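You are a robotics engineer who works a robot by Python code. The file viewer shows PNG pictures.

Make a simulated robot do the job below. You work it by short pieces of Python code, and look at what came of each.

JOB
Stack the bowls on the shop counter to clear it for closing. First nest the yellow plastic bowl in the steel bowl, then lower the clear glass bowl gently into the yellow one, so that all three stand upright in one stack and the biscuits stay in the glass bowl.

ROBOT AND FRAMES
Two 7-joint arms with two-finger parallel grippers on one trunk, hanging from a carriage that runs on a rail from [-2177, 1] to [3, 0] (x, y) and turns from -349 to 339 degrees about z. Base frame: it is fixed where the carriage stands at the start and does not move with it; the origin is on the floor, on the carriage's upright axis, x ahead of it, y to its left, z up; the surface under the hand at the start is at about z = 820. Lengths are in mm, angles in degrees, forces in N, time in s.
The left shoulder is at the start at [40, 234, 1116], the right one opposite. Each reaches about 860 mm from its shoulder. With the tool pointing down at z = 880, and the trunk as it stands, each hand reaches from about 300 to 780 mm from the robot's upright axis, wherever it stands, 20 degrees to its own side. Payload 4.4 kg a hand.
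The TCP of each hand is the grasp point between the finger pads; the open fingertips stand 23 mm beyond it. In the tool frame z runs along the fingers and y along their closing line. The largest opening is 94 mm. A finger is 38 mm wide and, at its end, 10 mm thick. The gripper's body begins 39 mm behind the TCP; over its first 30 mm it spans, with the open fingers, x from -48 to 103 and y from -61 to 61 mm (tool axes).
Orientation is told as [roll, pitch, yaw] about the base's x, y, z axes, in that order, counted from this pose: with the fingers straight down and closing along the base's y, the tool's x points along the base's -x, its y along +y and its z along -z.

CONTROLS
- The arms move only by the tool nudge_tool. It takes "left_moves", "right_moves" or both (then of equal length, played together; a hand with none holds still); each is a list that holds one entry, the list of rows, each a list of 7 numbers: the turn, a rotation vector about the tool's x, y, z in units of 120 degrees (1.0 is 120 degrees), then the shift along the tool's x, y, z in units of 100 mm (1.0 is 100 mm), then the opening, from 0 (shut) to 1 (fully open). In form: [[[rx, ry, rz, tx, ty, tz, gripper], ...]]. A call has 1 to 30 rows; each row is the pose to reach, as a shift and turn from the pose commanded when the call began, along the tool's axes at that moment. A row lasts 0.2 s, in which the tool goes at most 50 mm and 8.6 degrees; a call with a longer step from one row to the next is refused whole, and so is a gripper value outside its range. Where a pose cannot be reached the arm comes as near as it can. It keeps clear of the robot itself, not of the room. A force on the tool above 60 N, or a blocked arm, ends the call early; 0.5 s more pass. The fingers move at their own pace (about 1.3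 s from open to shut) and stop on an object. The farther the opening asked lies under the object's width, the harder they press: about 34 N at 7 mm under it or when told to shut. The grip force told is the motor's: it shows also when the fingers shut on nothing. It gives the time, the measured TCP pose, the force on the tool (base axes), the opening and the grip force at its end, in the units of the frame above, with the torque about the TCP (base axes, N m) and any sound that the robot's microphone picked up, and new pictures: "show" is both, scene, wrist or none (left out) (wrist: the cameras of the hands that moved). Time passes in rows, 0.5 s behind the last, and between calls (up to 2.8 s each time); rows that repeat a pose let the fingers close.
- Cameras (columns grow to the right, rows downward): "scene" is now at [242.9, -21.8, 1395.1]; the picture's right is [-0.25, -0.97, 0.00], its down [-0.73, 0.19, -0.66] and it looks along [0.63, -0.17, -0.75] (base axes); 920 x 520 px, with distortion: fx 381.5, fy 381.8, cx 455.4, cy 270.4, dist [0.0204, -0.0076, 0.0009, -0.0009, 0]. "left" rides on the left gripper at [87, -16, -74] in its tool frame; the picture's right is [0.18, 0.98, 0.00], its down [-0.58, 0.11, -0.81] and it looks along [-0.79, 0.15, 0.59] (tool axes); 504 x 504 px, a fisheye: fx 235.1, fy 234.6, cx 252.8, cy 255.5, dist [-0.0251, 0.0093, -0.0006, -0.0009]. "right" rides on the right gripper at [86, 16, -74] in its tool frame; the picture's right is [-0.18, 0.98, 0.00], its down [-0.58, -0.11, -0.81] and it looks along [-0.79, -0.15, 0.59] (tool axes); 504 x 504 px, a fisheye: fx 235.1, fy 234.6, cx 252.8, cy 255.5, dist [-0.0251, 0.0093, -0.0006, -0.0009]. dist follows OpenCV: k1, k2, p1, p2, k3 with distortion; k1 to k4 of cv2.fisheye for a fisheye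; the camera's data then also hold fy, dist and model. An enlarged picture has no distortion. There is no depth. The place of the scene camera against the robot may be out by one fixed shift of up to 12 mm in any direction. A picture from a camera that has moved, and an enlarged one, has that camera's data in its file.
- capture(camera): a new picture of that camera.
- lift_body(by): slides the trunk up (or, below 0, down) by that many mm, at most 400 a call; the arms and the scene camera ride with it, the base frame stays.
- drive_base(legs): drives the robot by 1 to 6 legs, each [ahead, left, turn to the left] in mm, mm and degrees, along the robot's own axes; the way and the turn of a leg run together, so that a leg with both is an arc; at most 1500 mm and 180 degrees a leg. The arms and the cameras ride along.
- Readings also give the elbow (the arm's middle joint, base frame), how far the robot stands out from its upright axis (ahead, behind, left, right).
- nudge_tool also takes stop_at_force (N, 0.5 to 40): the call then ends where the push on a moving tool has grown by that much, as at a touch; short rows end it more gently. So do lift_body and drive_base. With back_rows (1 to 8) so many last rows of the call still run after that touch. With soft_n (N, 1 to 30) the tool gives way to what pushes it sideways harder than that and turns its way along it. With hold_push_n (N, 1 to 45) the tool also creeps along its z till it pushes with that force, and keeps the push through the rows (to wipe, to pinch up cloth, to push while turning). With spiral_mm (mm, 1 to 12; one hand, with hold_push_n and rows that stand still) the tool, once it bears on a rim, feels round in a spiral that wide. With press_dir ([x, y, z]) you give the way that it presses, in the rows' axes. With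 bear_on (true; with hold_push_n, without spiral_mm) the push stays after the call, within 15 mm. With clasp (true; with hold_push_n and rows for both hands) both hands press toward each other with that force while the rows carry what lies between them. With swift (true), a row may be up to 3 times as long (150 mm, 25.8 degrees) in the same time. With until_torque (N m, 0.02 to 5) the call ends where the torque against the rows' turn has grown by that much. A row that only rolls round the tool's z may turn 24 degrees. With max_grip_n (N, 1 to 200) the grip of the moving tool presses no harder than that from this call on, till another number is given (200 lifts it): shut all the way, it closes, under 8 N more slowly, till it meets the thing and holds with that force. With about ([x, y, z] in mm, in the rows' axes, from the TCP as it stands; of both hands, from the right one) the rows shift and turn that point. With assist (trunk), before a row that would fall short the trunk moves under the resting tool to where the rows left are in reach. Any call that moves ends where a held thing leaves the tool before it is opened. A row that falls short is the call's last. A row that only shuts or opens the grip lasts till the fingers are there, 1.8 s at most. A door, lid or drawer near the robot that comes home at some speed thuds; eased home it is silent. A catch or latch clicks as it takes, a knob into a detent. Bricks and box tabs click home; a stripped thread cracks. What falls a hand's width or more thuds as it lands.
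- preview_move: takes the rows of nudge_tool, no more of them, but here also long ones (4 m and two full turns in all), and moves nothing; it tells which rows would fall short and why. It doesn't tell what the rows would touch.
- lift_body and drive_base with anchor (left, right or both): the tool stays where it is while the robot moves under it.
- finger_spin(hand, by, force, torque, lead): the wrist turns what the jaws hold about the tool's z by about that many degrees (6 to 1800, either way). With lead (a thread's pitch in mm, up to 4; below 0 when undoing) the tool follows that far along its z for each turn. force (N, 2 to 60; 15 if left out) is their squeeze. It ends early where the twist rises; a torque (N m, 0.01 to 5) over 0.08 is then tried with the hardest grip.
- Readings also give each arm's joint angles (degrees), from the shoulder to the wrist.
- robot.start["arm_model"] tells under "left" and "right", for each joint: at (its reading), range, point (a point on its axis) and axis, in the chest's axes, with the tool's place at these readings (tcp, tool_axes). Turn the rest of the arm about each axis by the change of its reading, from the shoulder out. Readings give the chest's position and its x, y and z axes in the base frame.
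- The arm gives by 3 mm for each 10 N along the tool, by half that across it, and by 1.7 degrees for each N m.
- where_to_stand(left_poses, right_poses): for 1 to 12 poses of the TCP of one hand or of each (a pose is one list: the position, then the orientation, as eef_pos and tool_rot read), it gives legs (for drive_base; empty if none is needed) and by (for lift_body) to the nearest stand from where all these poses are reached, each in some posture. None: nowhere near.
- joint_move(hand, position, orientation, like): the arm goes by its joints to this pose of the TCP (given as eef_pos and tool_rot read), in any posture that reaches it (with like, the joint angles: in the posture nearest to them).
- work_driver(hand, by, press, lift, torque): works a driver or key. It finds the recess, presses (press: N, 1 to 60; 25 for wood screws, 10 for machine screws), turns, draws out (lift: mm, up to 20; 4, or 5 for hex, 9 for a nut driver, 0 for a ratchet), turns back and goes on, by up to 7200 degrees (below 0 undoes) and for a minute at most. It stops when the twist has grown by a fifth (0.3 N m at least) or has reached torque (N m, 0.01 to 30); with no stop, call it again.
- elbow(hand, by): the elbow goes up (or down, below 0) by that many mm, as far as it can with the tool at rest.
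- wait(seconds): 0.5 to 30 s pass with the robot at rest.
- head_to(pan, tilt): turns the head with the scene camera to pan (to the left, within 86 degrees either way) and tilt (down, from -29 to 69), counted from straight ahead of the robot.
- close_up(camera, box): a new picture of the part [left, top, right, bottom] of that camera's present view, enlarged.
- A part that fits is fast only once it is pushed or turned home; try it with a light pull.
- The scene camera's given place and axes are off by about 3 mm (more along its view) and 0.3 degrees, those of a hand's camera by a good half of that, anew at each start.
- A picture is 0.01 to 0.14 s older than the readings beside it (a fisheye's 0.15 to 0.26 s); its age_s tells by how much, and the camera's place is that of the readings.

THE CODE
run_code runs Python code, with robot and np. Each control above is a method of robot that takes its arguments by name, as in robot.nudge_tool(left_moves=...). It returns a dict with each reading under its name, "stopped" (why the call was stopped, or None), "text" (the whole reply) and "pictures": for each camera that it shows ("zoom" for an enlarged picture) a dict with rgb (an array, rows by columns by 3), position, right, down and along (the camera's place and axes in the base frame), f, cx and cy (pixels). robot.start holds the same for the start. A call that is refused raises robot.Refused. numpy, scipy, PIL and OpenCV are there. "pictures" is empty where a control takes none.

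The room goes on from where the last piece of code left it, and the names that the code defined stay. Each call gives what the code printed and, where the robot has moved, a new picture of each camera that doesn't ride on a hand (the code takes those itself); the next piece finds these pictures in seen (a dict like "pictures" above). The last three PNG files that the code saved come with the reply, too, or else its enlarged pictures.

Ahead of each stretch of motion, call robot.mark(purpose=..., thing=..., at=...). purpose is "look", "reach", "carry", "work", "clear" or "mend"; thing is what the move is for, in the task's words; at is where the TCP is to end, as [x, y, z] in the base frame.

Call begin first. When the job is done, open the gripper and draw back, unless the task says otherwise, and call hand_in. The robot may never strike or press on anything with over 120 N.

Request:
begin()

```text
The code runs in /workdir/runs/start0.
time_s: 0.0
left_eef_pos: [446.9, 41.9, 1096.8]
left_tool_rot: [-0.1, 0.0, 0.1]
left_ft_force: [0.2, 0.0, 0.4]
left_moment: [-0.01, -0.01, -0.01]
left_grip_width: 94.1
left_grasp_force: 0.0
left_joint angles: [88.1, 19.5, -63.7, 106.1, 95.7, -115.2, 87.4]
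left_elbow: [404.6, 333.3, 1117.9]
right_eef_pos: [466.0, -411.0, 1164.9]
right_tool_rot: [-0.1, 0.0, 0.0]
right_ft_force: [-0.1, 0.7, 0.0]
right_moment: [0.0, 0.01, -0.01]
right_grip_width: 93.7
right_grasp_force: 0.1
right_joint angles: [109.3, 64.9, -80.6, 98.2, 102.9, -115.2, 36.7]
right_elbow: [213.8, -560.7, 1183.7]
trunk travel left (down, up): [-253.0, 517.0]
robot x, y, heading: [-0.7, -0.5, 0.2]
stands out: [521.0, 94.0, 405.0, 633.0]
chest position: [0.9, -0.0, 1117.2]
chest axes: [[1.0, 0.0, 0.0], [0.0, 1.0, 0.0], [0.0, 0.0, 1.0]]
head pan, tilt: [-14.7, 49.0]
at 0 s; pictures: scene
```

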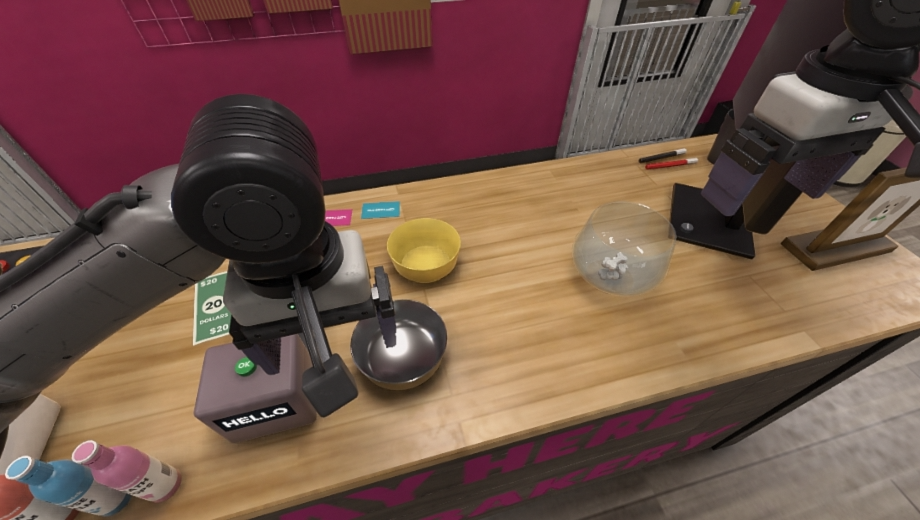

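```python
from PIL import Image
import cv2
print(robot.start.keys())
s=robot.start['pictures']['scene']
print({k:v for k,v in s.items() if k!='rgb'})
def save(p,n): Image.fromarray(p['rgb']).save(n)
z1=robot.close_up(camera='scene',box=[330,200,490,410])['pictures']['zoom']; save(z1,'z1.png')
z2=robot.close_up(camera='scene',box=[555,180,695,310])['pictures']['zoom']; save(z2,'z2.png')
print({k:v for k,v in z1.items() if k!='rgb'}, z1['rgb'].shape,z2['rgb'].shape)
l0=robot.capture(camera='left')['pictures']['left']; r0=robot.capture(camera='right')['pictures']['right']
print({k:v for k,v in l0.items() if k!='rgb'})
Image.fromarray(np.hstack([l0['rgb'],r0['rgb']])).resize((2016,1008),Image.LANCZOS).save('w.png')
print(robot.start['arm_model'])
```

```text
dict_keys(['stopped', 'text', 'time_s', 'left_eef_pos', 'left_tool_rot', 'left_ft_force', 'left_moment', 'left_grip_width', 'left_grasp_force', 'left_joint angles', 'left_elbow', 'right_eef_pos', 'right_tool_rot', 'right_ft_force', 'right_moment', 'right_grip_width', 'right_grasp_force', 'right_joint angles', 'right_elbow', 'trunk travel left (down, up)', 'robot x, y, heading', 'stands out', 'chest position', 'chest axes', 'head pan, tilt', 'pictures', 'arm_model'])
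{'position': array([ 242.9,  -21.8, 1395.1]), 'right': array([-0.2544, -0.9671,  0.    ]), 'down': array([-0.7301,  0.192 , -0.6558]), 'along': array([ 0.6343, -0.1668, -0.7549]), 'f': 381.5, 'cx': 455.4, 'cy': 270.4, 'fy': 381.8, 'dist': array([ 0.0204, -0.0076,  0.0009, -0.0009,  0.    ]), 'model': 'radial', 'age_s': 0.087}
{'position': array([ 242.9,  -21.8, 1395.1]), 'right': array([-0.2544, -0.9671,  0.    ]), 'down': array([-0.7301,  0.192 , -0.6558]), 'along': array([ 0.6343, -0.1668, -0.7549]), 'f': 943.0, 'cx': 571.5, 'cy': 173.8, 'age_s': 0.087} (518, 920, 3) (518, 920, 3)
{'position': array([ 359. ,   24.6, 1170.8]), 'right': array([-1.843e-01,  9.829e-01,  6.000e-04]), 'down': array([0.5808, 0.1084, 0.8067]), 'along': array([ 0.7928,  0.149 , -0.5908]), 'f': 235.1, 'cx': 252.8, 'cy': 255.5, 'fy': 234.6, 'dist': array([-0.0251,  0.0093, -0.0006, -0.0009]), 'model': 'fisheye', 'age_s': 0.245}
{'left': {'at': [88.13, 19.51, -63.67, 106.07, 95.73, -115.17, 87.44], 'range': [[-66.0, 170.0], [-23.0, 147.0], [-147.0, 147.0], [2.0, 144.0], [-164.0, 164.0], [-115.0, 115.0], [-172.0, 172.0]], 'point': [[40.0, 161.4, 0.0], [40.0, 234.4, 0.0], [145.8, 271.9, -3.4], [402.6, 333.0, 2.1], [437.9, 241.5, 49.2], [446.8, 41.4, 143.3], [446.8, 41.4, 88.3]], 'axis': [[0.0, -1.0, 0.0], [0.0326, 0.0, 0.9995], [-0.9421, -0.3339, 0.0308], [0.1188, -0.4181, -0.9006], [-0.0405, 0.9042, -0.4252], [-0.999, -0.0448, -0.0001], [-0.0001, -0.0001, 1.0]], 'slides': [False, False, False, False, False, False, False], 'tcp': [446.8, 41.4, -18.7], 'tool_axes': [[-1.0, 0.0, -0.0001], [0.0, 1.0, 0.0001], [0.0001, 0.0001, -1.0]]}, 'right': {'at': [109.31, 64.94, -80.63, 98.16, 102.87, -115.17, 36.74], 'range': [[-66.0, 170.0], [-23.0, 147.0], [-147.0, 147.0], [2.0, 144.0], [-164.0, 164.0], [-115.0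, 115.0], [-172.0, 172.0]], 'point': [[40.0, -161.4, 0.0], [40.0, -234.3, 0.0], [84.9, -336.1, 15.8], [214.4, -560.5, 66.5], [305.8, -530.2, 117.1], [466.2, -410.2, 211.1], [466.2, -410.3, 156.1]], 'axis': [[0.0, -1.0, 0.0], [0.3307, 0.0, -0.9437], [0.3997, -0.9059, 0.1401], [-0.4655, -0.069, 0.8823], [0.7249, 0.5423, 0.4248], [0.5987, -0.8009, 0.0008], [0.0001, -0.0009, -1.0]], 'slides': [False, False, False, False, False, False, False], 'tcp': [466.2, -410.4, 49.1], 'tool_axes': [[-1.0, -0.0007, -0.0001], [-0.0007, 1.0, -0.0009], [0.0001, -0.0009, -1.0]]}}
at 0 s; pictures: z1.png, z2.png
```

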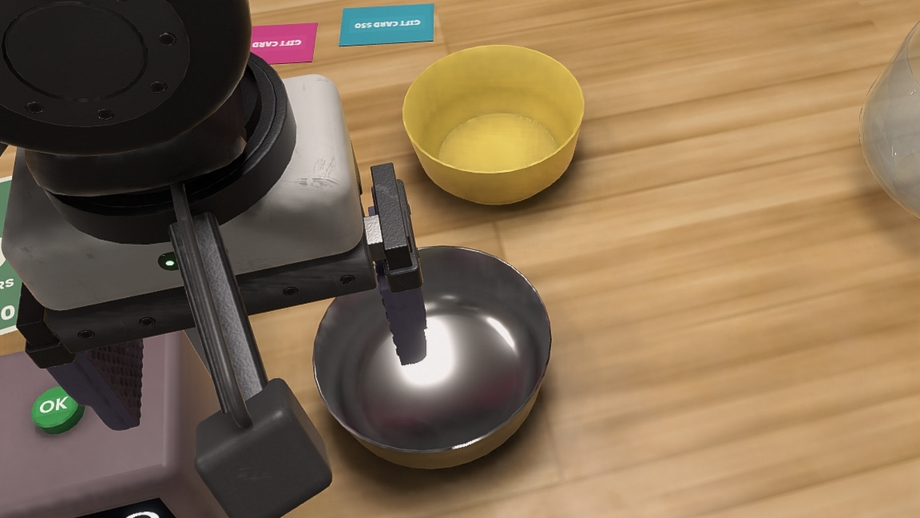

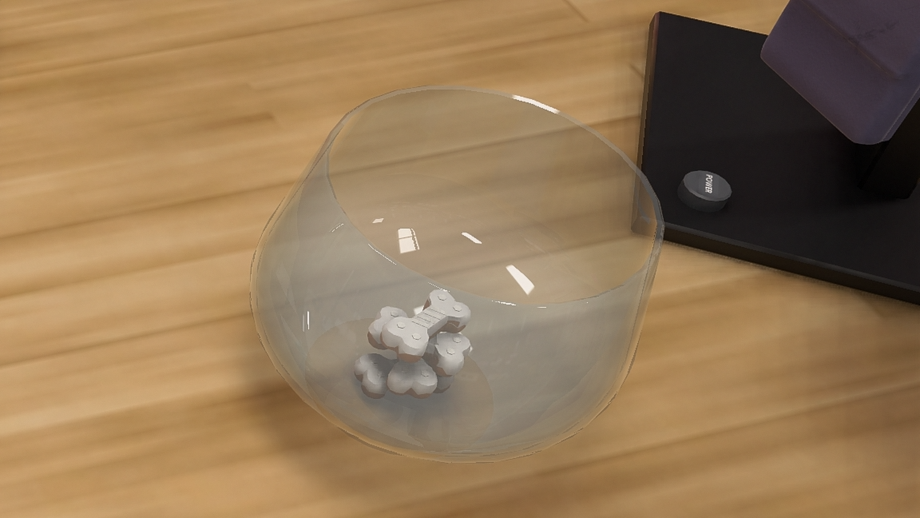

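View /workdir/runs/start0/w.png

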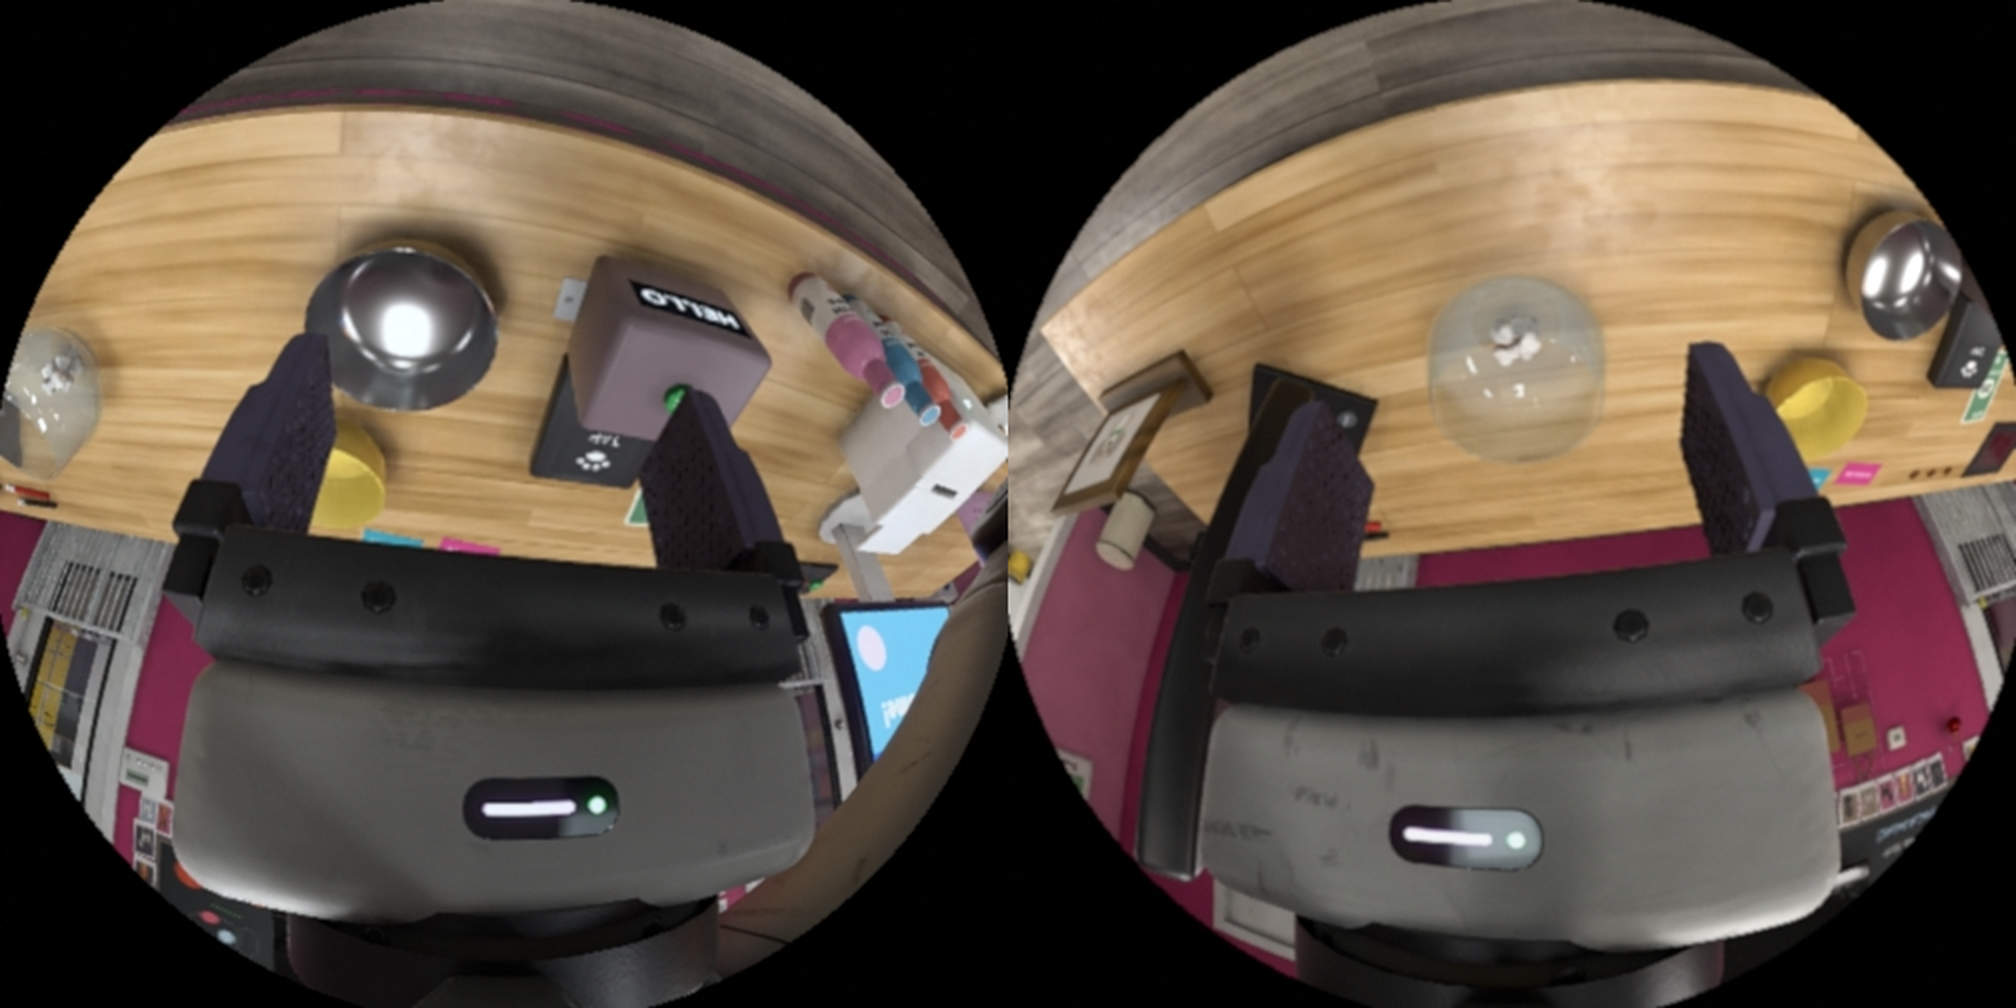

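```python
def cu(cam,box,n):
    p=robot.close_up(camera=cam,box=box)['pictures']['zoom']; save(p,n); print(n,p['rgb'].shape,{k:v for k,v in p.items() if k!='rgb'}); return p
zl=cu('left',[135,105,265,275],'zl.png')
zr=cu('right',[195,125,315,245],'zr.png')
zr2=cu('right',[365,95,500,240],'zr2.png')
```

```text
zl.png (504, 504, 3) {'position': array([ 359. ,   24.6, 1170.8]), 'right': array([-1.843e-01,  9.829e-01,  6.000e-04]), 'down': array([0.5808, 0.1084, 0.8067]), 'along': array([ 0.7928,  0.149 , -0.5908]), 'f': 533.5, 'cx': 413.2, 'cy': 454.8, 'age_s': 0.245}
zr.png (504, 504, 3) {'position': array([ 378.7, -395.2, 1238.2]), 'right': array([ 0.1843,  0.9829, -0.0014]), 'down': array([ 0.5814, -0.1079,  0.8065]), 'along': array([ 0.7926, -0.1494, -0.5913]), 'f': 837.8, 'cx': 242.1, 'cy': 541.2, 'age_s': 0.193}
zr2.png (504, 504, 3) {'position': array([ 378.7, -395.2, 1238.2]), 'right': array([ 0.1843,  0.9829, -0.0014]), 'down': array([ 0.5814, -0.1079,  0.8065]), 'along': array([ 0.7926, -0.1494, -0.5913]), 'f': 243.2, 'cx': -17.7, 'cy': 521.4, 'age_s': 0.193}
at 0 s; pictures: zl.png, zr.png, zr2.png
```

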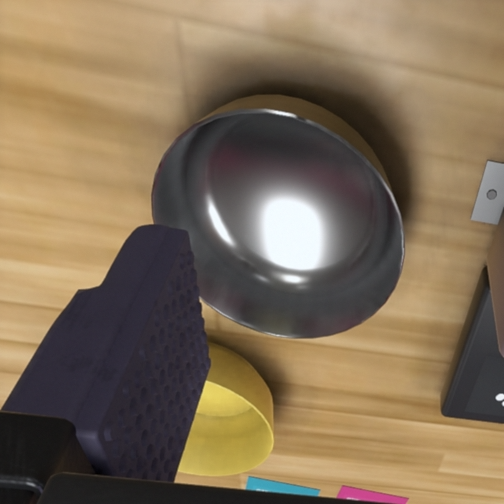

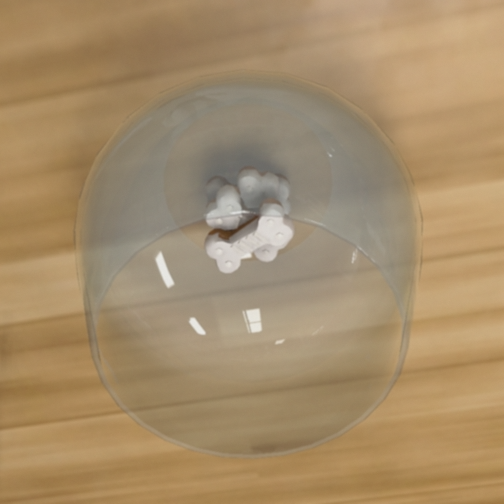

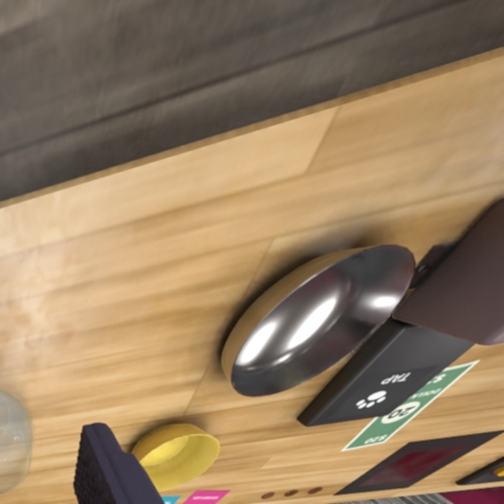

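```python
zy=cu('scene',[380,210,470,290],'zy.png')
zs=cu('scene',[345,295,455,395],'zs.png')
zry=cu('right',[372,172,436,234],'zry.png')
```

```text
zy.png (518, 920, 3) {'position': array([ 242.9,  -21.8, 1395.1]), 'right': array([-0.2544, -0.9671,  0.    ]), 'down': array([-0.7301,  0.192 , -0.6558]), 'along': array([ 0.6343, -0.1668, -0.7549]), 'f': 2470.5, 'cx': 656.7, 'cy': 390.7, 'age_s': 0.087}
zs.png (518, 920, 3) {'position': array([ 242.9,  -21.8, 1395.1]), 'right': array([-0.2544, -0.9671,  0.    ]), 'down': array([-0.7301,  0.192 , -0.6558]), 'along': array([ 0.6343, -0.1668, -0.7549]), 'f': 1981.4, 'cx': 746.8, 'cy': -127.2, 'age_s': 0.087}
zry.png (504, 504, 3) {'position': array([ 378.7, -395.2, 1238.2]), 'right': array([ 0.1843,  0.9829, -0.0014]), 'down': array([ 0.5814, -0.1079,  0.8065]), 'along': array([ 0.7926, -0.1494, -0.5913]), 'f': 979.2, 'cx': -550.1, 'cy': 542.2, 'age_s': 0.193}
at 0 s; pictures: zy.png, zs.png, zry.png
```

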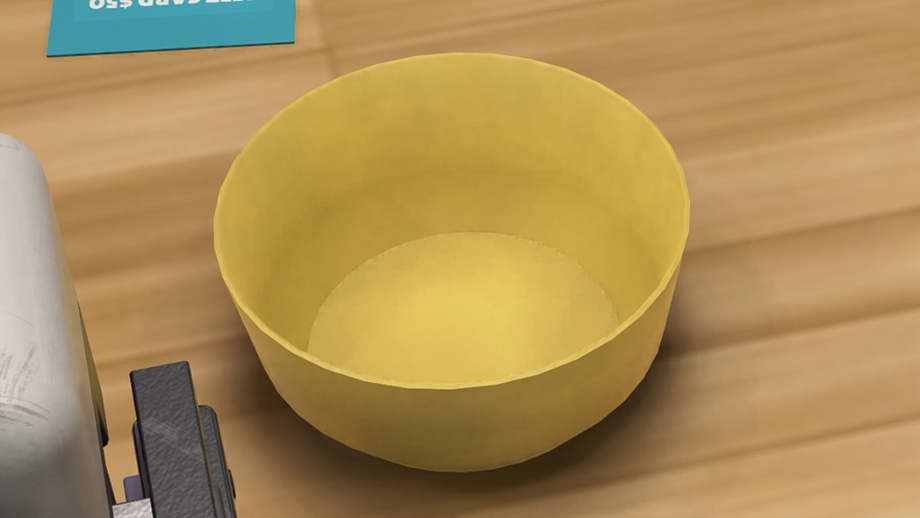

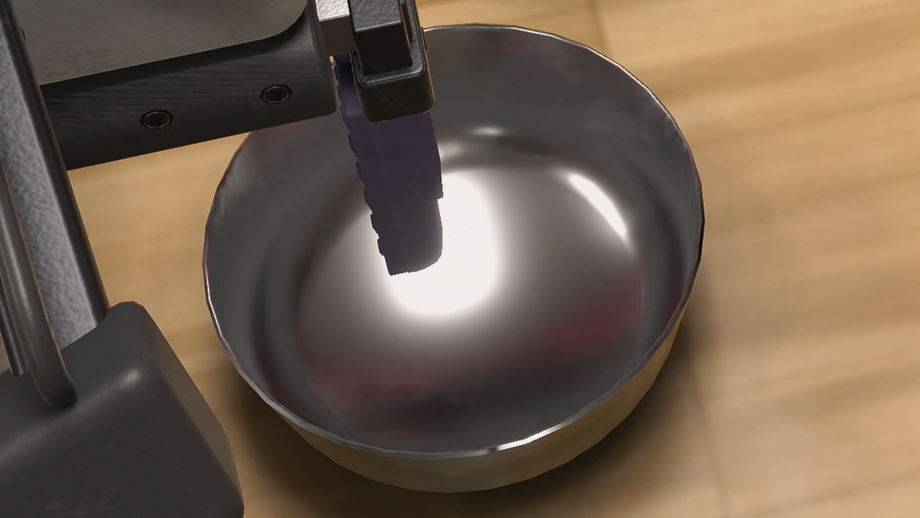

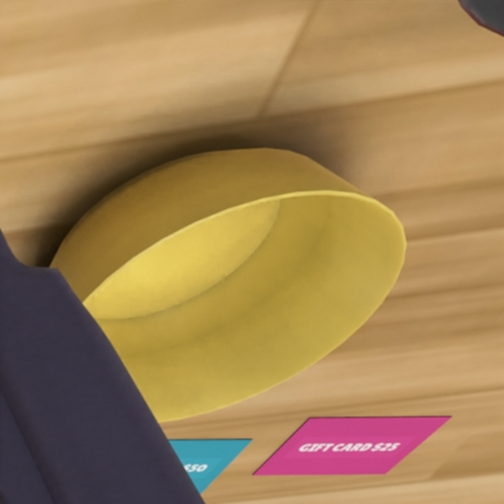

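```python
from scipy.optimize import least_squares
def ray(p,uv):
    uv=np.atleast_2d(np.array(uv,float))
    if 'dist' in p:
        K=np.array([[p['f'],0,p['cx']],[0,p['fy'],p['cy']],[0,0,1]])
        if p['model']=='fisheye': n=cv2.fisheye.undistortPoints(uv[None],K,np.array(p['dist']))[0]
        else: n=cv2.undistortPoints(uv[None],K,np.array(p['dist'])).reshape(-1,2)
    else: n=(uv-[p['cx'],p['cy']])/p['f']
    d=n[:,:1]*p['right']+n[:,1:]*p['down']+p['along']
    return d/np.linalg.norm(d,axis=1,keepdims=True)
def proj(p,X,off=np.zeros(3)):
    X=np.atleast_2d(X)-p['position']-off
    c=np.stack([X@p['right'],X@p['down'],X@p['along']],1)
    if 'dist' in p:
        K=np.array([[p['f'],0,p['cx']],[0,p['fy'],p['cy']],[0,0,1]])
        if p['model']=='fisheye': return cv2.fisheye.projectPoints(c[None],np.zeros(3),np.zeros(3),K,np.array(p['dist']))[0][0]
        return cv2.projectPoints(c,np.zeros(3),np.zeros(3),K,np.array(p['dist']))[0].reshape(-1,2)
    return c[:,:2]/c[:,2:]*p['f']+[p['cx'],p['cy']]
def atz(p,uv,z,off=np.zeros(3)):
    d=ray(p,uv); o=p['position']+off
    return o+d*((z-o[2])/d[:,2:])
def tri(obs):
    A=np.zeros((3,3));b=np.zeros(3)
    for p,uv in obs:
        d=ray(p,uv)[0];M=np.eye(3)-np.outer(d,d);A+=M;b+=M@p['position']
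    X=np.linalg.solve(A,b)
    return X,[np.linalg.norm(np.cross(X-p['position'],ray(p,uv)[0])).round(1) for p,uv in obs]
def cres(c,obs,offs=None):
    out=[]
    for i,(p,pts) in enumerate(obs):
        off=np.zeros(3) if offs is None else offs[i]
        P=atz(p,pts,c[2],off); out+=list(np.linalg.norm(P[:,:2]-c[:2],axis=1)-c[3])
    return np.array(out)
def cfit(obs,c0):
    r=least_squares(cres,c0,args=(obs,)); return r.x.round(1),np.abs(r.fun).max().round(2)
Y=[(zy,[(214,238),(228,173),(300,98),(380,63),(470,52),(570,71),(650,123),(685,180),(689,228),(664,290),(600,347),(520,379),(440,389),(360,380),(280,345),(230,290)]),
   (zry,[(406,244),(395,212),(360,194),(310,191),(250,201),(180,229),(120,269),(85,299),(170,420),(240,403),(310,367),(370,319),(400,275)]),
   (zl,[(274,434),(265,412),(240,392),(210,381),(265,460),(240,473),(210,476),(182,472)])]
S=[(zs,[(203,270),(214,200),(245,139),(430,28),(490,24),(570,39),(650,90),(693,160),(704,220),(692,290),(640,370),(560,428),(490,453),(420,459),(340,444),(270,405),(220,340)]),
   (zl,[(151,205),(160,163),(190,127),(225,112),(265,109),(310,121),(360,155),(393,198),(405,245),(393,292),(355,326),(300,338),(250,327),(205,301)]),
   (zr2,[(233,385),(250,396),(290,388),(340,361),(385,322),(412,282),(414,257),(395,245),(350,255),(300,285),(260,322),(237,358)])]
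G=[(z2,[(328,160),(337,125),(370,98),(430,86),(500,93),(560,113),(620,151),(655,195),(663,230),(648,270),(600,297),(540,306),(470,295),(400,261),(350,217)]),
   (zr,[(92,335),(100,293),(130,255),(180,223),(310,222),(360,250),(398,295),(409,335),(398,380),(360,424),(305,450),(250,457),(190,450),(135,422),(102,380)])]
for n,o,c in (('Y',Y,[750,-90,880,70]),('S',S,[520,-20,880,80]),('G',G,[600,-430,940,65])):
    print(n,cfit(o,c), [cfit([o[i],o[j]],c) for i in range(len(o)) for j in range(i)])
print(tri([(z1,(434,41)),(zry,(252,439)),(zl,(247,476))]))
print(tri([(z1,(339,46)),(zry,(252,439)),(zl,(319,489))]))
print(tri([(z1,(312,63)),(zry,(310,417)),(zl,(340,486))]))
print(tri([(zry,(310,417)),(zl,(340,486))]),tri([(zry,(252,439)),(zl,(319,489))]))
def allres(x):
    o=x[12:15];Z=np.zeros(3)
    return np.r_[cres(x[:4],Y,[o,Z,Z]),cres(x[4:8],S,[o,Z,Z]),cres(x[8:12],G,[o,Z])]
r=least_squares(allres,[750,-90,880,70,520,-20,880,80,600,-430,940,65,0,0,0]);print(r.x.round(1),np.abs(r.fun).max(),r.fun.std())
```

```text
Y (array([757.2, -95.4, 877.2,  70.6]), np.float64(5.43)) [(array([757.8, -95.5, 878. ,  71. ]), np.float64(5.05)), (array([778.6, -99.1, 859.8,  72.6]), np.float64(5.41)), (array([751.1, -95.9, 879.4,  70.2]), np.float64(2.81))]
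S (array([560.3, -17.8, 875.9,  74.5]), np.float64(6.07)) [(array([560.9, -17.6, 876.8,  74.3]), np.float64(5.55)), (array([562.7, -16.9, 875.4,  74.7]), np.float64(6.08)), (array([556.6, -18.8, 876.3,  74.1]), np.float64(1.28))]
G (array([ 631.4, -438.9,  949.3,   69.4]), np.float64(5.12)) [(array([ 631.4, -438.9,  949.3,   69.4]), np.float64(5.12))]
(array([825.91544357, -57.67489624, 887.24019141]), [np.float64(8.0), np.float64(6.7), np.float64(13.0)])
(array([923.20383675,  15.45140797, 821.24561194]), [np.float64(4.0), np.float64(1.0), np.float64(3.5)])
(array([906.43102817,  40.33209907, 822.74392525]), [np.float64(3.4), np.float64(1.3), np.float64(2.8)])
(array([902.18350233,  37.67076507, 824.31483322]), [np.float64(0.1), np.float64(0.1)]) (array([918.6956737 ,  13.35962715, 822.2157424 ]), [np.float64(1.1), np.float64(1.1)])
[ 750.5  -96.6  880.    70.2  557.1  -18.3  875.9   74.5  624.  -438.4
  952.6   68.8   -9.6   -1.7    1.1] 3.27983112235529 0.865865286309189
at 0 s; pictures: none, as the robot has not moved
```

```python
np.set_printoptions(precision=1,suppress=True,linewidth=160)
x=r.x;o=x[12:];Z=np.zeros(3)
for c,O in ((x[:4],Y),(x[4:8],S),(x[8:12],G)):
    for i,ob in enumerate(O): print(cres(c,[ob],[o if i==0 else Z]))
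    print()
for c,O in ((x[:4],Y),(x[4:8],S),(x[8:12],G)):
    for i,ob in enumerate(O):
        P=atz(ob[0],ob[1],c[2],o if i==0 else Z); print(cv2.fitEllipse(P[:,:2].astype(np.float32)))
zlg=cu('left',[0,158,58,245],'zlg.png')
zm=cu('scene',[640,0,920,290],'zm.png')
zrm=cu('right',[55,170,200,445],'zrm.png')
```

```text
[-0.6 -0.6 -0.5  0.2  0.5  0.2 -0.2  0.3  0.5  0.4  0.1 -0.3 -0.5 -0.4 -0.3 -0.7]
[-0.7 -0.4 -0.7 -1.  -0.4 -0.4 -1.2  0.2  0.4  2.2  1.1  0.9  0. ]
[-0.5  2.8  3.3  0.8 -2.2 -1.6 -0.4 -0.2]

[ 0.9  0.8  0.9  0.5  0.6  0.7  0.3 -0.2 -0.1  0.1 -0.2 -0.2  0.1  0.2  0.3  0.7  0.8]
[ 0.7  0.2  0.4  0.2  0.3 -0.4 -1.4 -0.9 -0.6 -0.7 -1.4 -0.9 -1.5 -1. ]
[ 0.4  0.3 -0.5  0.9  1.  -0.  -0.9 -0.8  0.   0.5  0.5 -0.8]

[-0.8  0.6  1.2 -0.3 -1.5 -1.6 -0.9 -0.1  0.3  0.9  0.2  0.8  0.5 -1.5 -1.4]
[-0.1  0.5 -0.1  0.5 -0.5 -1.1 -0.3  0.9  1.1  1.1  0.3 -0.5  0.7  1.   0.2]

((750.6292724609375, -97.09306335449219), (139.96153259277344, 140.316162109375), 99.45576477050781)
((751.2713623046875, -96.06088256835938), (139.14688110351562, 141.49951171875), 132.33253479003906)
((751.3129272460938, -91.0179443359375), (124.66227722167969, 141.8226776123047), 64.31111907958984)
((557.3692016601562, -17.921642303466797), (149.5687255859375, 149.97119140625), 25.97307586669922)
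((556.5030517578125, -18.82870864868164), (146.958251953125, 148.74673461914062), 151.42164611816406)
((557.283935546875, -18.22279930114746), (148.1754913330078, 150.0813446044922), 155.9316864013672)
((623.6661987304688, -438.412841796875), (134.85116577148438, 139.14613342285156), 109.02227783203125)
((624.5017700195312, -438.4764404296875), (137.08934020996094, 138.9023895263672), 150.8466796875)
zlg.png (504, 504, 3) {'position': array([ 359. ,   24.6, 1170.8]), 'right': array([-0.2,  1. ,  0. ]), 'down': array([0.6, 0.1, 0.8]), 'along': array([ 0.8,  0.1, -0.6]), 'f': 241.9, 'cx': 518.4, 'cy': 518.4, 'age_s': 0.245}
zm.png (518, 920, 3) {'position': array([ 242.9,  -21.8, 1395.1]), 'right': array([-0.3, -1. ,  0. ]), 'down': array([-0.7,  0.2, -0.7]), 'along': array([ 0.6, -0.2, -0.8]), 'f': 684.9, 'cx': 59.2, 'cy': 482.6, 'age_s': 0.087}
zrm.png (504, 504, 3) {'position': array([ 378.7, -395.2, 1238.2]), 'right': array([ 0.2,  1. , -0. ]), 'down': array([ 0.6, -0.1,  0.8]), 'along': array([ 0.8, -0.1, -0.6]), 'f': 188.1, 'cx': 403.3, 'cy': 100.4, 'age_s': 0.193}
at 0 s; pictures: zlg.png, zm.png, zrm.png
```

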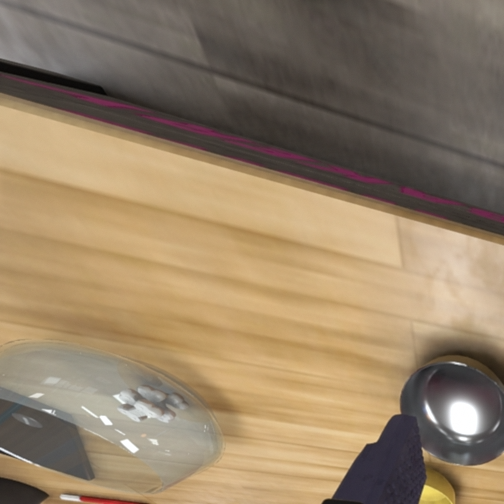

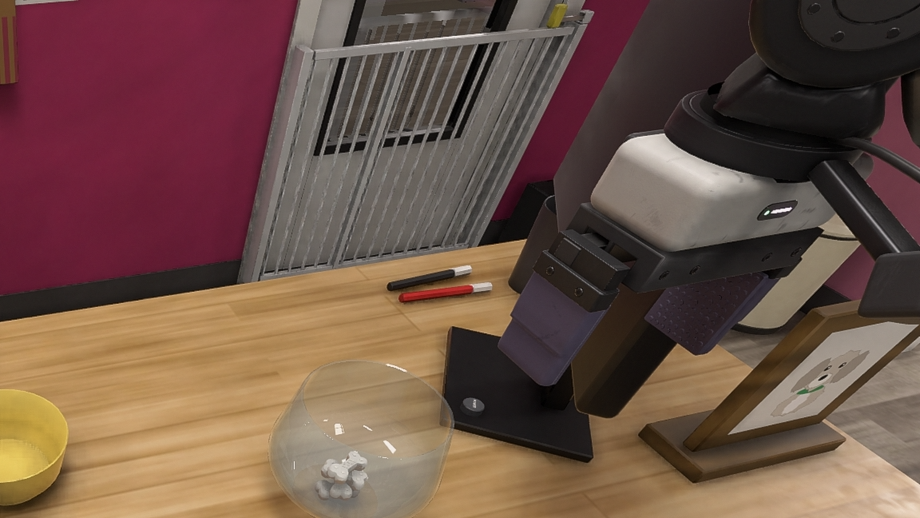

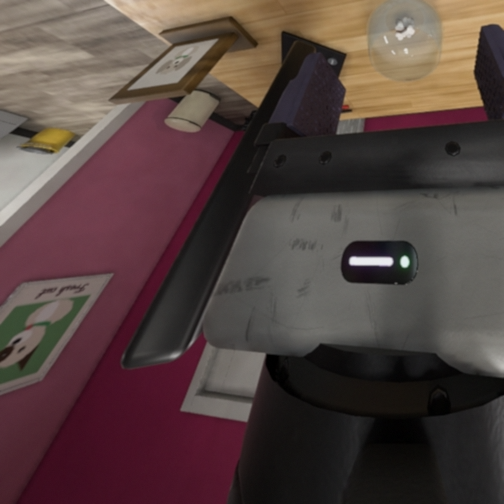

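```python
OFF=x[12:].copy(); Yc=x[:4].copy(); Sc=x[4:8].copy(); Gc=x[8:12].copy()
def sh(p):
    q=dict(p); q['position']=p['position']+OFF; return q
def profile(p,pts,c,zs):
    out=[]
    pts=np.array(pts,float)
    for z in zs:
        P=atz(p,pts,z); d=np.linalg.norm(P[:,:2]-c[:2],axis=1); out.append(d.min())
    return np.array(out)
zsv=np.arange(820,956,8.); print(zsv)
print('G sceneL',profile(sh(z2),[(330,130),(312,162),(290,195),(268,225),(256,252),(250,285),(254,320),(268,357),(290,387),(320,418),(360,443),(400,456)],Gc,zsv))
print('G sceneR',profile(sh(z2),[(360,443),(400,456),(450,462),(500,459),(550,444),(590,420),(620,387),(637,350),(647,305),(657,262)],Gc,zsv))
print('G rL',profile(zr,[(90,340),(83,295),(77,255),(76,220),(84,185),(100,150),(125,118),(160,93),(200,76),(245,70)],Gc,zsv))
print('G rR',profile(zr,[(245,70),(290,74),(330,88),(370,117),(398,150),(415,185),(423,225),(421,262),(415,300)],Gc,zsv))
zsv=np.arange(820,884,5.); print(zsv)
print('Y L',profile(sh(zy),[(230,295),(250,340),(275,385),(305,420),(350,447),(400,464),(460,472)],Yc,zsv))
print('Y R',profile(sh(zy),[(460,472),(520,461),(570,440),(620,405),(655,360),(668,320),(680,270)],Yc,zsv))
print('Y r',profile(zry,[(50,268),(70,235),(110,197),(160,167),(210,152),(260,148),(300,154),(340,178)],Yc,zsv))
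print('S',profile(sh(zs),[(290,425),(330,460),(390,485),(450,492),(520,484),(580,455),(630,415),(660,370),(680,325)],Sc,zsv))
print('S',profile(zl,[(200,117),(230,101),(270,94),(310,101),(350,127),(378,162)],Sc,zsv))
for z in (822,826,830): 
    P=atz(sh(zy),[(309,345),(325,300),(380,254),(470,232),(550,248),(600,283),(618,320)],z); print(z,np.linalg.norm(P[:,:2]-Yc[:2],axis=1))
print('mon base',atz(sh(zm),[(452,327),(442,420),(592,458)],830), atz(zrm,[(282,32),(346,55)],830))
print('mon low',tri([(sh(zm),(598,414)),(zrm,(305,43))]))
print('power',tri([(sh(zm),(473,404)),(zrm,(332,62))]))
for z in (1200,1250,1300,1350): print(ray(zrm,[(125,362),(185,355)]))
print('box', tri([(sh(s),(245,367)),(l0,(339,200))]))
print('boxcorner', tri([(sh(s),(197,415)),(l0,(385,183))]))
print(atz(l0,[(307,165),(385,183),(290,213)],915))
```

```text
[820. 828. 836. 844. 852. 860. 868. 876. 884. 892. 900. 908. 916. 924. 932. 940. 948.]
G sceneL [44.4 51.3 58.4 65.5 72.1 78.  81.7 83.8 83.9 82.8 80.5 78.4 77.5 75.6 73.7 73.  71.7]
G sceneR [44.4 51.3 58.4 65.  71.2 76.7 80.5 83.1 84.  83.6 82.2 80.6 77.8 76.2 75.  72.2 70.7]
G rL [59.4 63.1 66.7 70.3 74.  77.6 81.2 83.5 83.8 82.3 81.2 79.  77.1 75.7 74.7 72.2 70.3]
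G rR [59.4 63.1 66.7 70.3 74.  77.6 81.2 83.5 84.2 82.8 81.3 79.8 77.6 75.9 74.7 74.  73.9]
[820. 825. 830. 835. 840. 845. 850. 855. 860. 865. 870. 875. 880.]
Y L [50.2 53.9 57.6 60.9 62.8 64.4 65.1 65.9 67.1 67.9 68.4 69.1 70.2]
Y R [50.2 54.2 58.  61.5 64.6 65.3 66.2 67.4 68.  68.4 69.2 70.3 71.7]
Y r [48.  53.  57.5 60.5 62.9 64.4 64.3 64.8 65.9 67.5 69.5 72.1 75. ]
S [59.7 61.9 64.1 66.2 67.7 68.9 69.8 70.8 71.9 73.  74.3 75.6 76.9]
S [59.5 61.4 63.3 64.8 66.2 67.7 69.1 70.7 72.3 73.9 75.  76.1 77.3]
822 [48.  48.3 48.2 48.7 49.  49.8 49.5]
826 [47.5 46.3 44.7 44.7 45.9 48.1 49. ]
830 [47.2 44.6 41.3 40.8 42.9 46.6 48.8]
mon base [[ 844.7 -738.4  830. ]
 [ 688.6 -614.1  830. ]
 [ 591.5 -740.4  830. ]] [[ 592.3 -738.9  830. ]
 [ 688.5 -614.9  830. ]]
mon low (array([ 533. , -582.8,  989.1]), [np.float64(0.1), np.float64(0.1)])
power (array([ 699.3, -661. ,  836.1]), [np.float64(0.7), np.float64(0.7)])
[[ 0.6 -0.8  0.2]
 [ 0.7 -0.7  0.2]]
[[ 0.6 -0.8  0.2]
 [ 0.7 -0.7  0.2]]
[[ 0.6 -0.8  0.2]
 [ 0.7 -0.7  0.2]]
[[ 0.6 -0.8  0.2]
 [ 0.7 -0.7  0.2]]
box (array([553. , 197.8, 899.9]), [np.float64(0.9), np.float64(0.9)])
boxcorner (array([487.8, 239.8, 920. ]), [np.float64(1.3), np.float64(1.3)])
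[[498.5 120.8 915. ]
 [491.8 244.7 915. ]
 [585.6 124.1 915. ]]
at 0 s; pictures: none, as the robot has not moved
```

```python
from scipy.spatial.transform import Rotation as Rot, Slerp
R0=np.diag([-1.,1,-1])
def Rof(rpy): return Rot.from_euler('xyz',rpy,degrees=True).as_matrix()@R0
def rpy(R): return Rot.from_matrix(R@R0.T).as_euler('xyz',degrees=True)
def row(p0,Rr,p,R,g):
    return [float(v) for v in np.r_[Rot.from_matrix(Rr.T@R).as_rotvec(degrees=True)/120,Rr.T@(np.array(p)-p0)/100,g]]
def rimpose(c,zrim,rmid,ang,lean,depth,sgn=1):
    # ang: azimuth of grip point; lean>0: wall flares outward going up; depth: fingertip below rim; sgn=+1 tool y outward
    u=np.array([np.cos(np.radians(ang)),np.sin(np.radians(ang)),0]); k=np.array([0,0,1.]); l=np.radians(lean)
    z=-(np.cos(l)*k+np.sin(l)*u); y=sgn*(np.cos(l)*u-np.sin(l)*k); R=np.stack([np.cross(y,z),y,z],1)
    p=np.array([c[0],c[1],zrim])+rmid*u+z*(depth-23)
    return p,R
st=robot.start
pl,Rl=np.array(st['left_eef_pos']),Rof(st['left_tool_rot'])
pr,Rr=np.array(st['right_eef_pos']),Rof(st['right_tool_rot'])
print('pink bottle',tri([(sh(s),(85,452)),(l0,(447,198))]),'blue',tri([(sh(s),(19,468)),(l0,(464.5,207))]))
for ang in (145,155,165):
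    p,R=rimpose(Yc,880,69.3,ang,9,14); print(ang,p,rpy(R))
    rr=robot.preview_move(left_moves=[[row(pl,Rl,p+[0,0,50],R,.4),row(pl,Rl,p,R,.4)]]); print(rr['text'])
    print(robot.where_to_stand(left_poses=[list(map(float,np.r_[p,rpy(R)]))])['text'])
print(rr.keys())
```

```text
pink bottle (array([451.1, 320.7, 964.3]), [np.float64(0.3), np.float64(0.3)]) blue (array([453. , 384.5, 959.8]), [np.float64(0.6), np.float64(0.6)])
145 [692.6 -56.1 888.9] [-9.  0. 55.]
every row is in reach
legs: [[0.0, 0.0, -30.0]]
by: 0.0
155 [686.4 -66.7 888.9] [-9.  0. 65.]
every row is in reach
legs: [[0.0, 0.0, -30.0]]
by: 0.0
165 [682.2 -78.3 888.9] [-9.  0. 75.]
every row is in reach
legs: [[0.0, 0.0, -30.0]]
by: 0.0
dict_keys(['stopped', 'text', 'every row is in reach', 'pictures'])
at 0 s; pictures: scene
```

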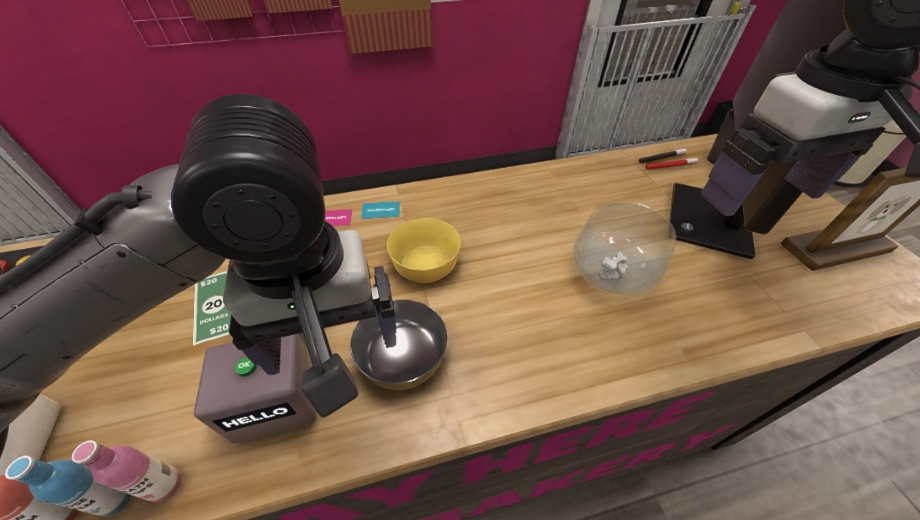

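```python
pY,RY=rimpose(Yc,880,69.3,155,9,14)
for e in (5,10,15,20,30):
    print(e,robot.preview_move(left_moves=[[row(pl,Rl,pY+[0,0,50],RY,.4),row(pl,Rl,pY+e*np.array([.9,-.42,0]),RY,.4)]])['text'])
pS,RS=rimpose(Sc,892,69.3,155,9,14)
print(robot.preview_move(left_moves=[[row(pl,Rl,q,RY,.4) for q in (pY+[0,0,50],pY,pY+[0,0,90],pS+[0,0,80],pS)]])['text'])
for ang,sg in ((180,1),(180,-1),(-90,-1),(90,1),(-135,-1),(135,1),(45,1),(-45,-1)):
    p,R=rimpose(Gc,952,68,ang,-13,35,sg); q,_=rimpose(Sc,990,68,ang,-13,35,sg)
    print(ang,sg,p,rpy(R),robot.preview_move(right_moves=[[row(pr,Rr,a,R,.4) for a in (p+[0,0,60],p,p+[0,0,100],q+[0,0,60],q)]])['text'])
```

```text
5 every row is in reach
10 every row is in reach
15 left hand would fall short: row 2 (row 2: the arm is stretched; short by 6.0 mm and 0.0 degrees; the last pose is in reach with the trunk moved by -50.0 mm; with assist the robot looks for a place from which the rows are in reach)
20 left hand would fall short: row 2 (row 2: the arm is stretched; short by 17.0 mm and 0.0 degrees; no clear posture reaches the last pose from here; it does with the tool turned by [-13.0, -27.0, 0.0] degrees about the base axes; with assist the robot looks for a place from which the rows are in reach)
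30 left hand would fall short: row 2 (row 2: the arm is stretched; short by 29.0 mm and 0.0 degrees; no clear posture reaches the last pose from here; it does with the tool turned by [-13.0, -27.0, 0.0] degrees about the base axes; with assist the robot looks for a place from which the rows are in reach)
every row is in reach
180 1 [ 553.3 -438.4  940.3] [13.  0. 90.] every row is in reach
180 -1 [ 553.3 -438.4  940.3] [-13.   0. -90.] every row is in reach
-90 -1 [ 624.  -509.1  940.3] [-13.   0.   0.] every row is in reach
90 1 [ 624.  -367.7  940.3] [13.  0. -0.] every row is in reach
-135 -1 [ 574.1 -488.4  940.3] [-13.   0. -45.] every row is in reach
135 1 [ 574.1 -388.4  940.3] [13.  0. 45.] right hand would fall short: row 4, 5 (row 4: the arm would meet the other arm; short by 10.0 mm and 0.0 degrees; another posture of the arm reaches the last pose; with assist the robot looks for a place from which the rows are in reach)
45 1 [ 674.  -388.4  940.3] [ 13.   0. -45.] every row is in reach
-45 -1 [ 674.  -488.4  940.3] [-13.   0.  45.] every row is in reach
at 0 s; pictures: scene
```

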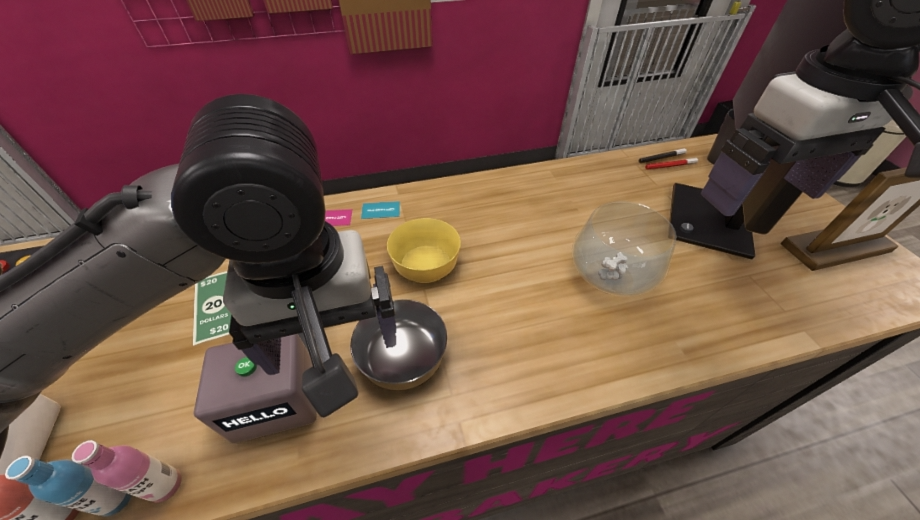

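```python
cmd={'left':[pl.copy(),Rl.copy(),1.0],'right':[pr.copy(),Rr.copy(),1.0]}
def bez(P,t):
    P=[np.array(a,float) for a in P]
    while len(P)>1: P=[a*(1-t)+b*t for a,b in zip(P[:-1],P[1:])]
    return P[0]
def plan(hand,ctrl,R1=None,g1=None,v=38,w=7,n=None,gspan=(0,1),rspan=(0,1)):
    p0,Ra,g0=cmd[hand]; R1=Ra if R1 is None else R1; g1=g0 if g1 is None else g1
    T=np.linspace(0,1,300); C=np.array([bez([p0]+list(ctrl),t) for t in T])
    L=np.r_[0,np.cumsum(np.linalg.norm(np.diff(C,axis=0),axis=1))]+T*1e-9
    rv=Rot.from_matrix(Ra.T@R1).as_rotvec(degrees=True)
    if n is None: n=int(max(2,np.ceil(1.35*max(L[-1]/v,np.linalg.norm(rv)/w/(rspan[1]-rspan[0])))))
    out=[]
    for i in range(1,n+1):
        t=i/n; sgm=0.3*t+0.7*(3*t*t-2*t**3)
        p=np.array([np.interp(sgm*L[-1],L,C[:,k]) for k in range(3)])
        a=np.clip((sgm-rspan[0])/(rspan[1]-rspan[0]),0,1); b=np.clip((sgm-gspan[0])/(gspan[1]-gspan[0]),0,1)
        out.append((p,Ra@Rot.from_rotvec(rv*a,degrees=True).as_matrix(),g0+(g1-g0)*b))
    return out
def rows(hand,pth): return [[row(cmd[hand][0],cmd[hand][1],*a) for a in pth]]
def tell(r,hands):
    print('t',r['time_s'],'stopped',r['stopped'],'chest',r.get('chest position'))
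    for h in hands: print(h,{k[len(h)+1:]:v for k,v in r.items() if k.startswith(h+'_')})
    print([ (k,v) for k,v in r.items() if not k.startswith(('left_','right_')) and k not in st and k!='pictures'])
def go(paths,**kw):
    r=robot.nudge_tool(**{h+'_moves':rows(h,p) for h,p in paths.items()},**kw)
    for h,p in paths.items():
        if r['stopped']: cmd[h]=[np.array(r[h+'_eef_pos']),Rof(r[h+'_tool_rot']),p[-1][2]]
        else: cmd[h]=list(p[-1])
        print('aim',h,p[-1][0],rpy(p[-1][1]))
    tell(r,paths); return r
pre=pY-RY[:,2]*45
pth=plan('left',[[640,-45,1060],pre],RY,0.4)
print(len(pth),robot.preview_move(left_moves=rows('left',pth))['text'])
robot.mark(purpose='reach',thing='yellow plastic bowl',at=[float(a) for a in pY])
r1=go({'left':pth},show='wrist')
def circ(c,z=None,rad=None):
    t=np.linspace(0,2*np.pi,73); z=c[2] if z is None else z; rad=c[3] if rad is None else rad
    return np.stack([c[0]+rad*np.cos(t),c[1]+rad*np.sin(t),z+0*t],1)
def over(p,curves,n,k=2):
    im=cv2.resize(p['rgb'],None,fx=k,fy=k,interpolation=cv2.INTER_CUBIC).copy()
    for C,col in zip(curves,[(255,0,0),(0,255,0),(0,80,255),(255,0,255),(0,255,255)]):
        for u in proj(p,C):
            if np.all(np.abs(u)<5000): cv2.circle(im,(int(round((u[0]+.5)*k-.5)),int(round((u[1]+.5)*k-.5))),1,col,-1)
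    Image.fromarray(im).save(n)
l1=robot.capture(camera='left')['pictures']['left']
over(l1,[circ(Yc),circ(Sc),circ(Gc)],'a.png')
```

```text
13 every row is in reach
aim left [680.  -63.8 933.3] [-9.  0. 65.]
t 3.2 stopped None chest [0.9, 0.1, 1117.2]
left {'eef_pos': [679.6, -63.9, 933.2], 'tool_rot': [-8.7, -0.3, 65.0], 'ft_force': [-0.9, -0.7, -0.4], 'moment': [-0.01, 0.01, -0.02], 'grip_width': 36.9, 'grasp_force': 0.0, 'joint angles': [85.9, -7.2, -84.1, 38.8, 79.1, -82.8, 110.9], 'elbow': [407.6, 155.3, 1094.0]}
[("left joints allow a turn about the tool's z of", [280.0, -60.0])]
at 3 s; pictures: scene, a.png
```

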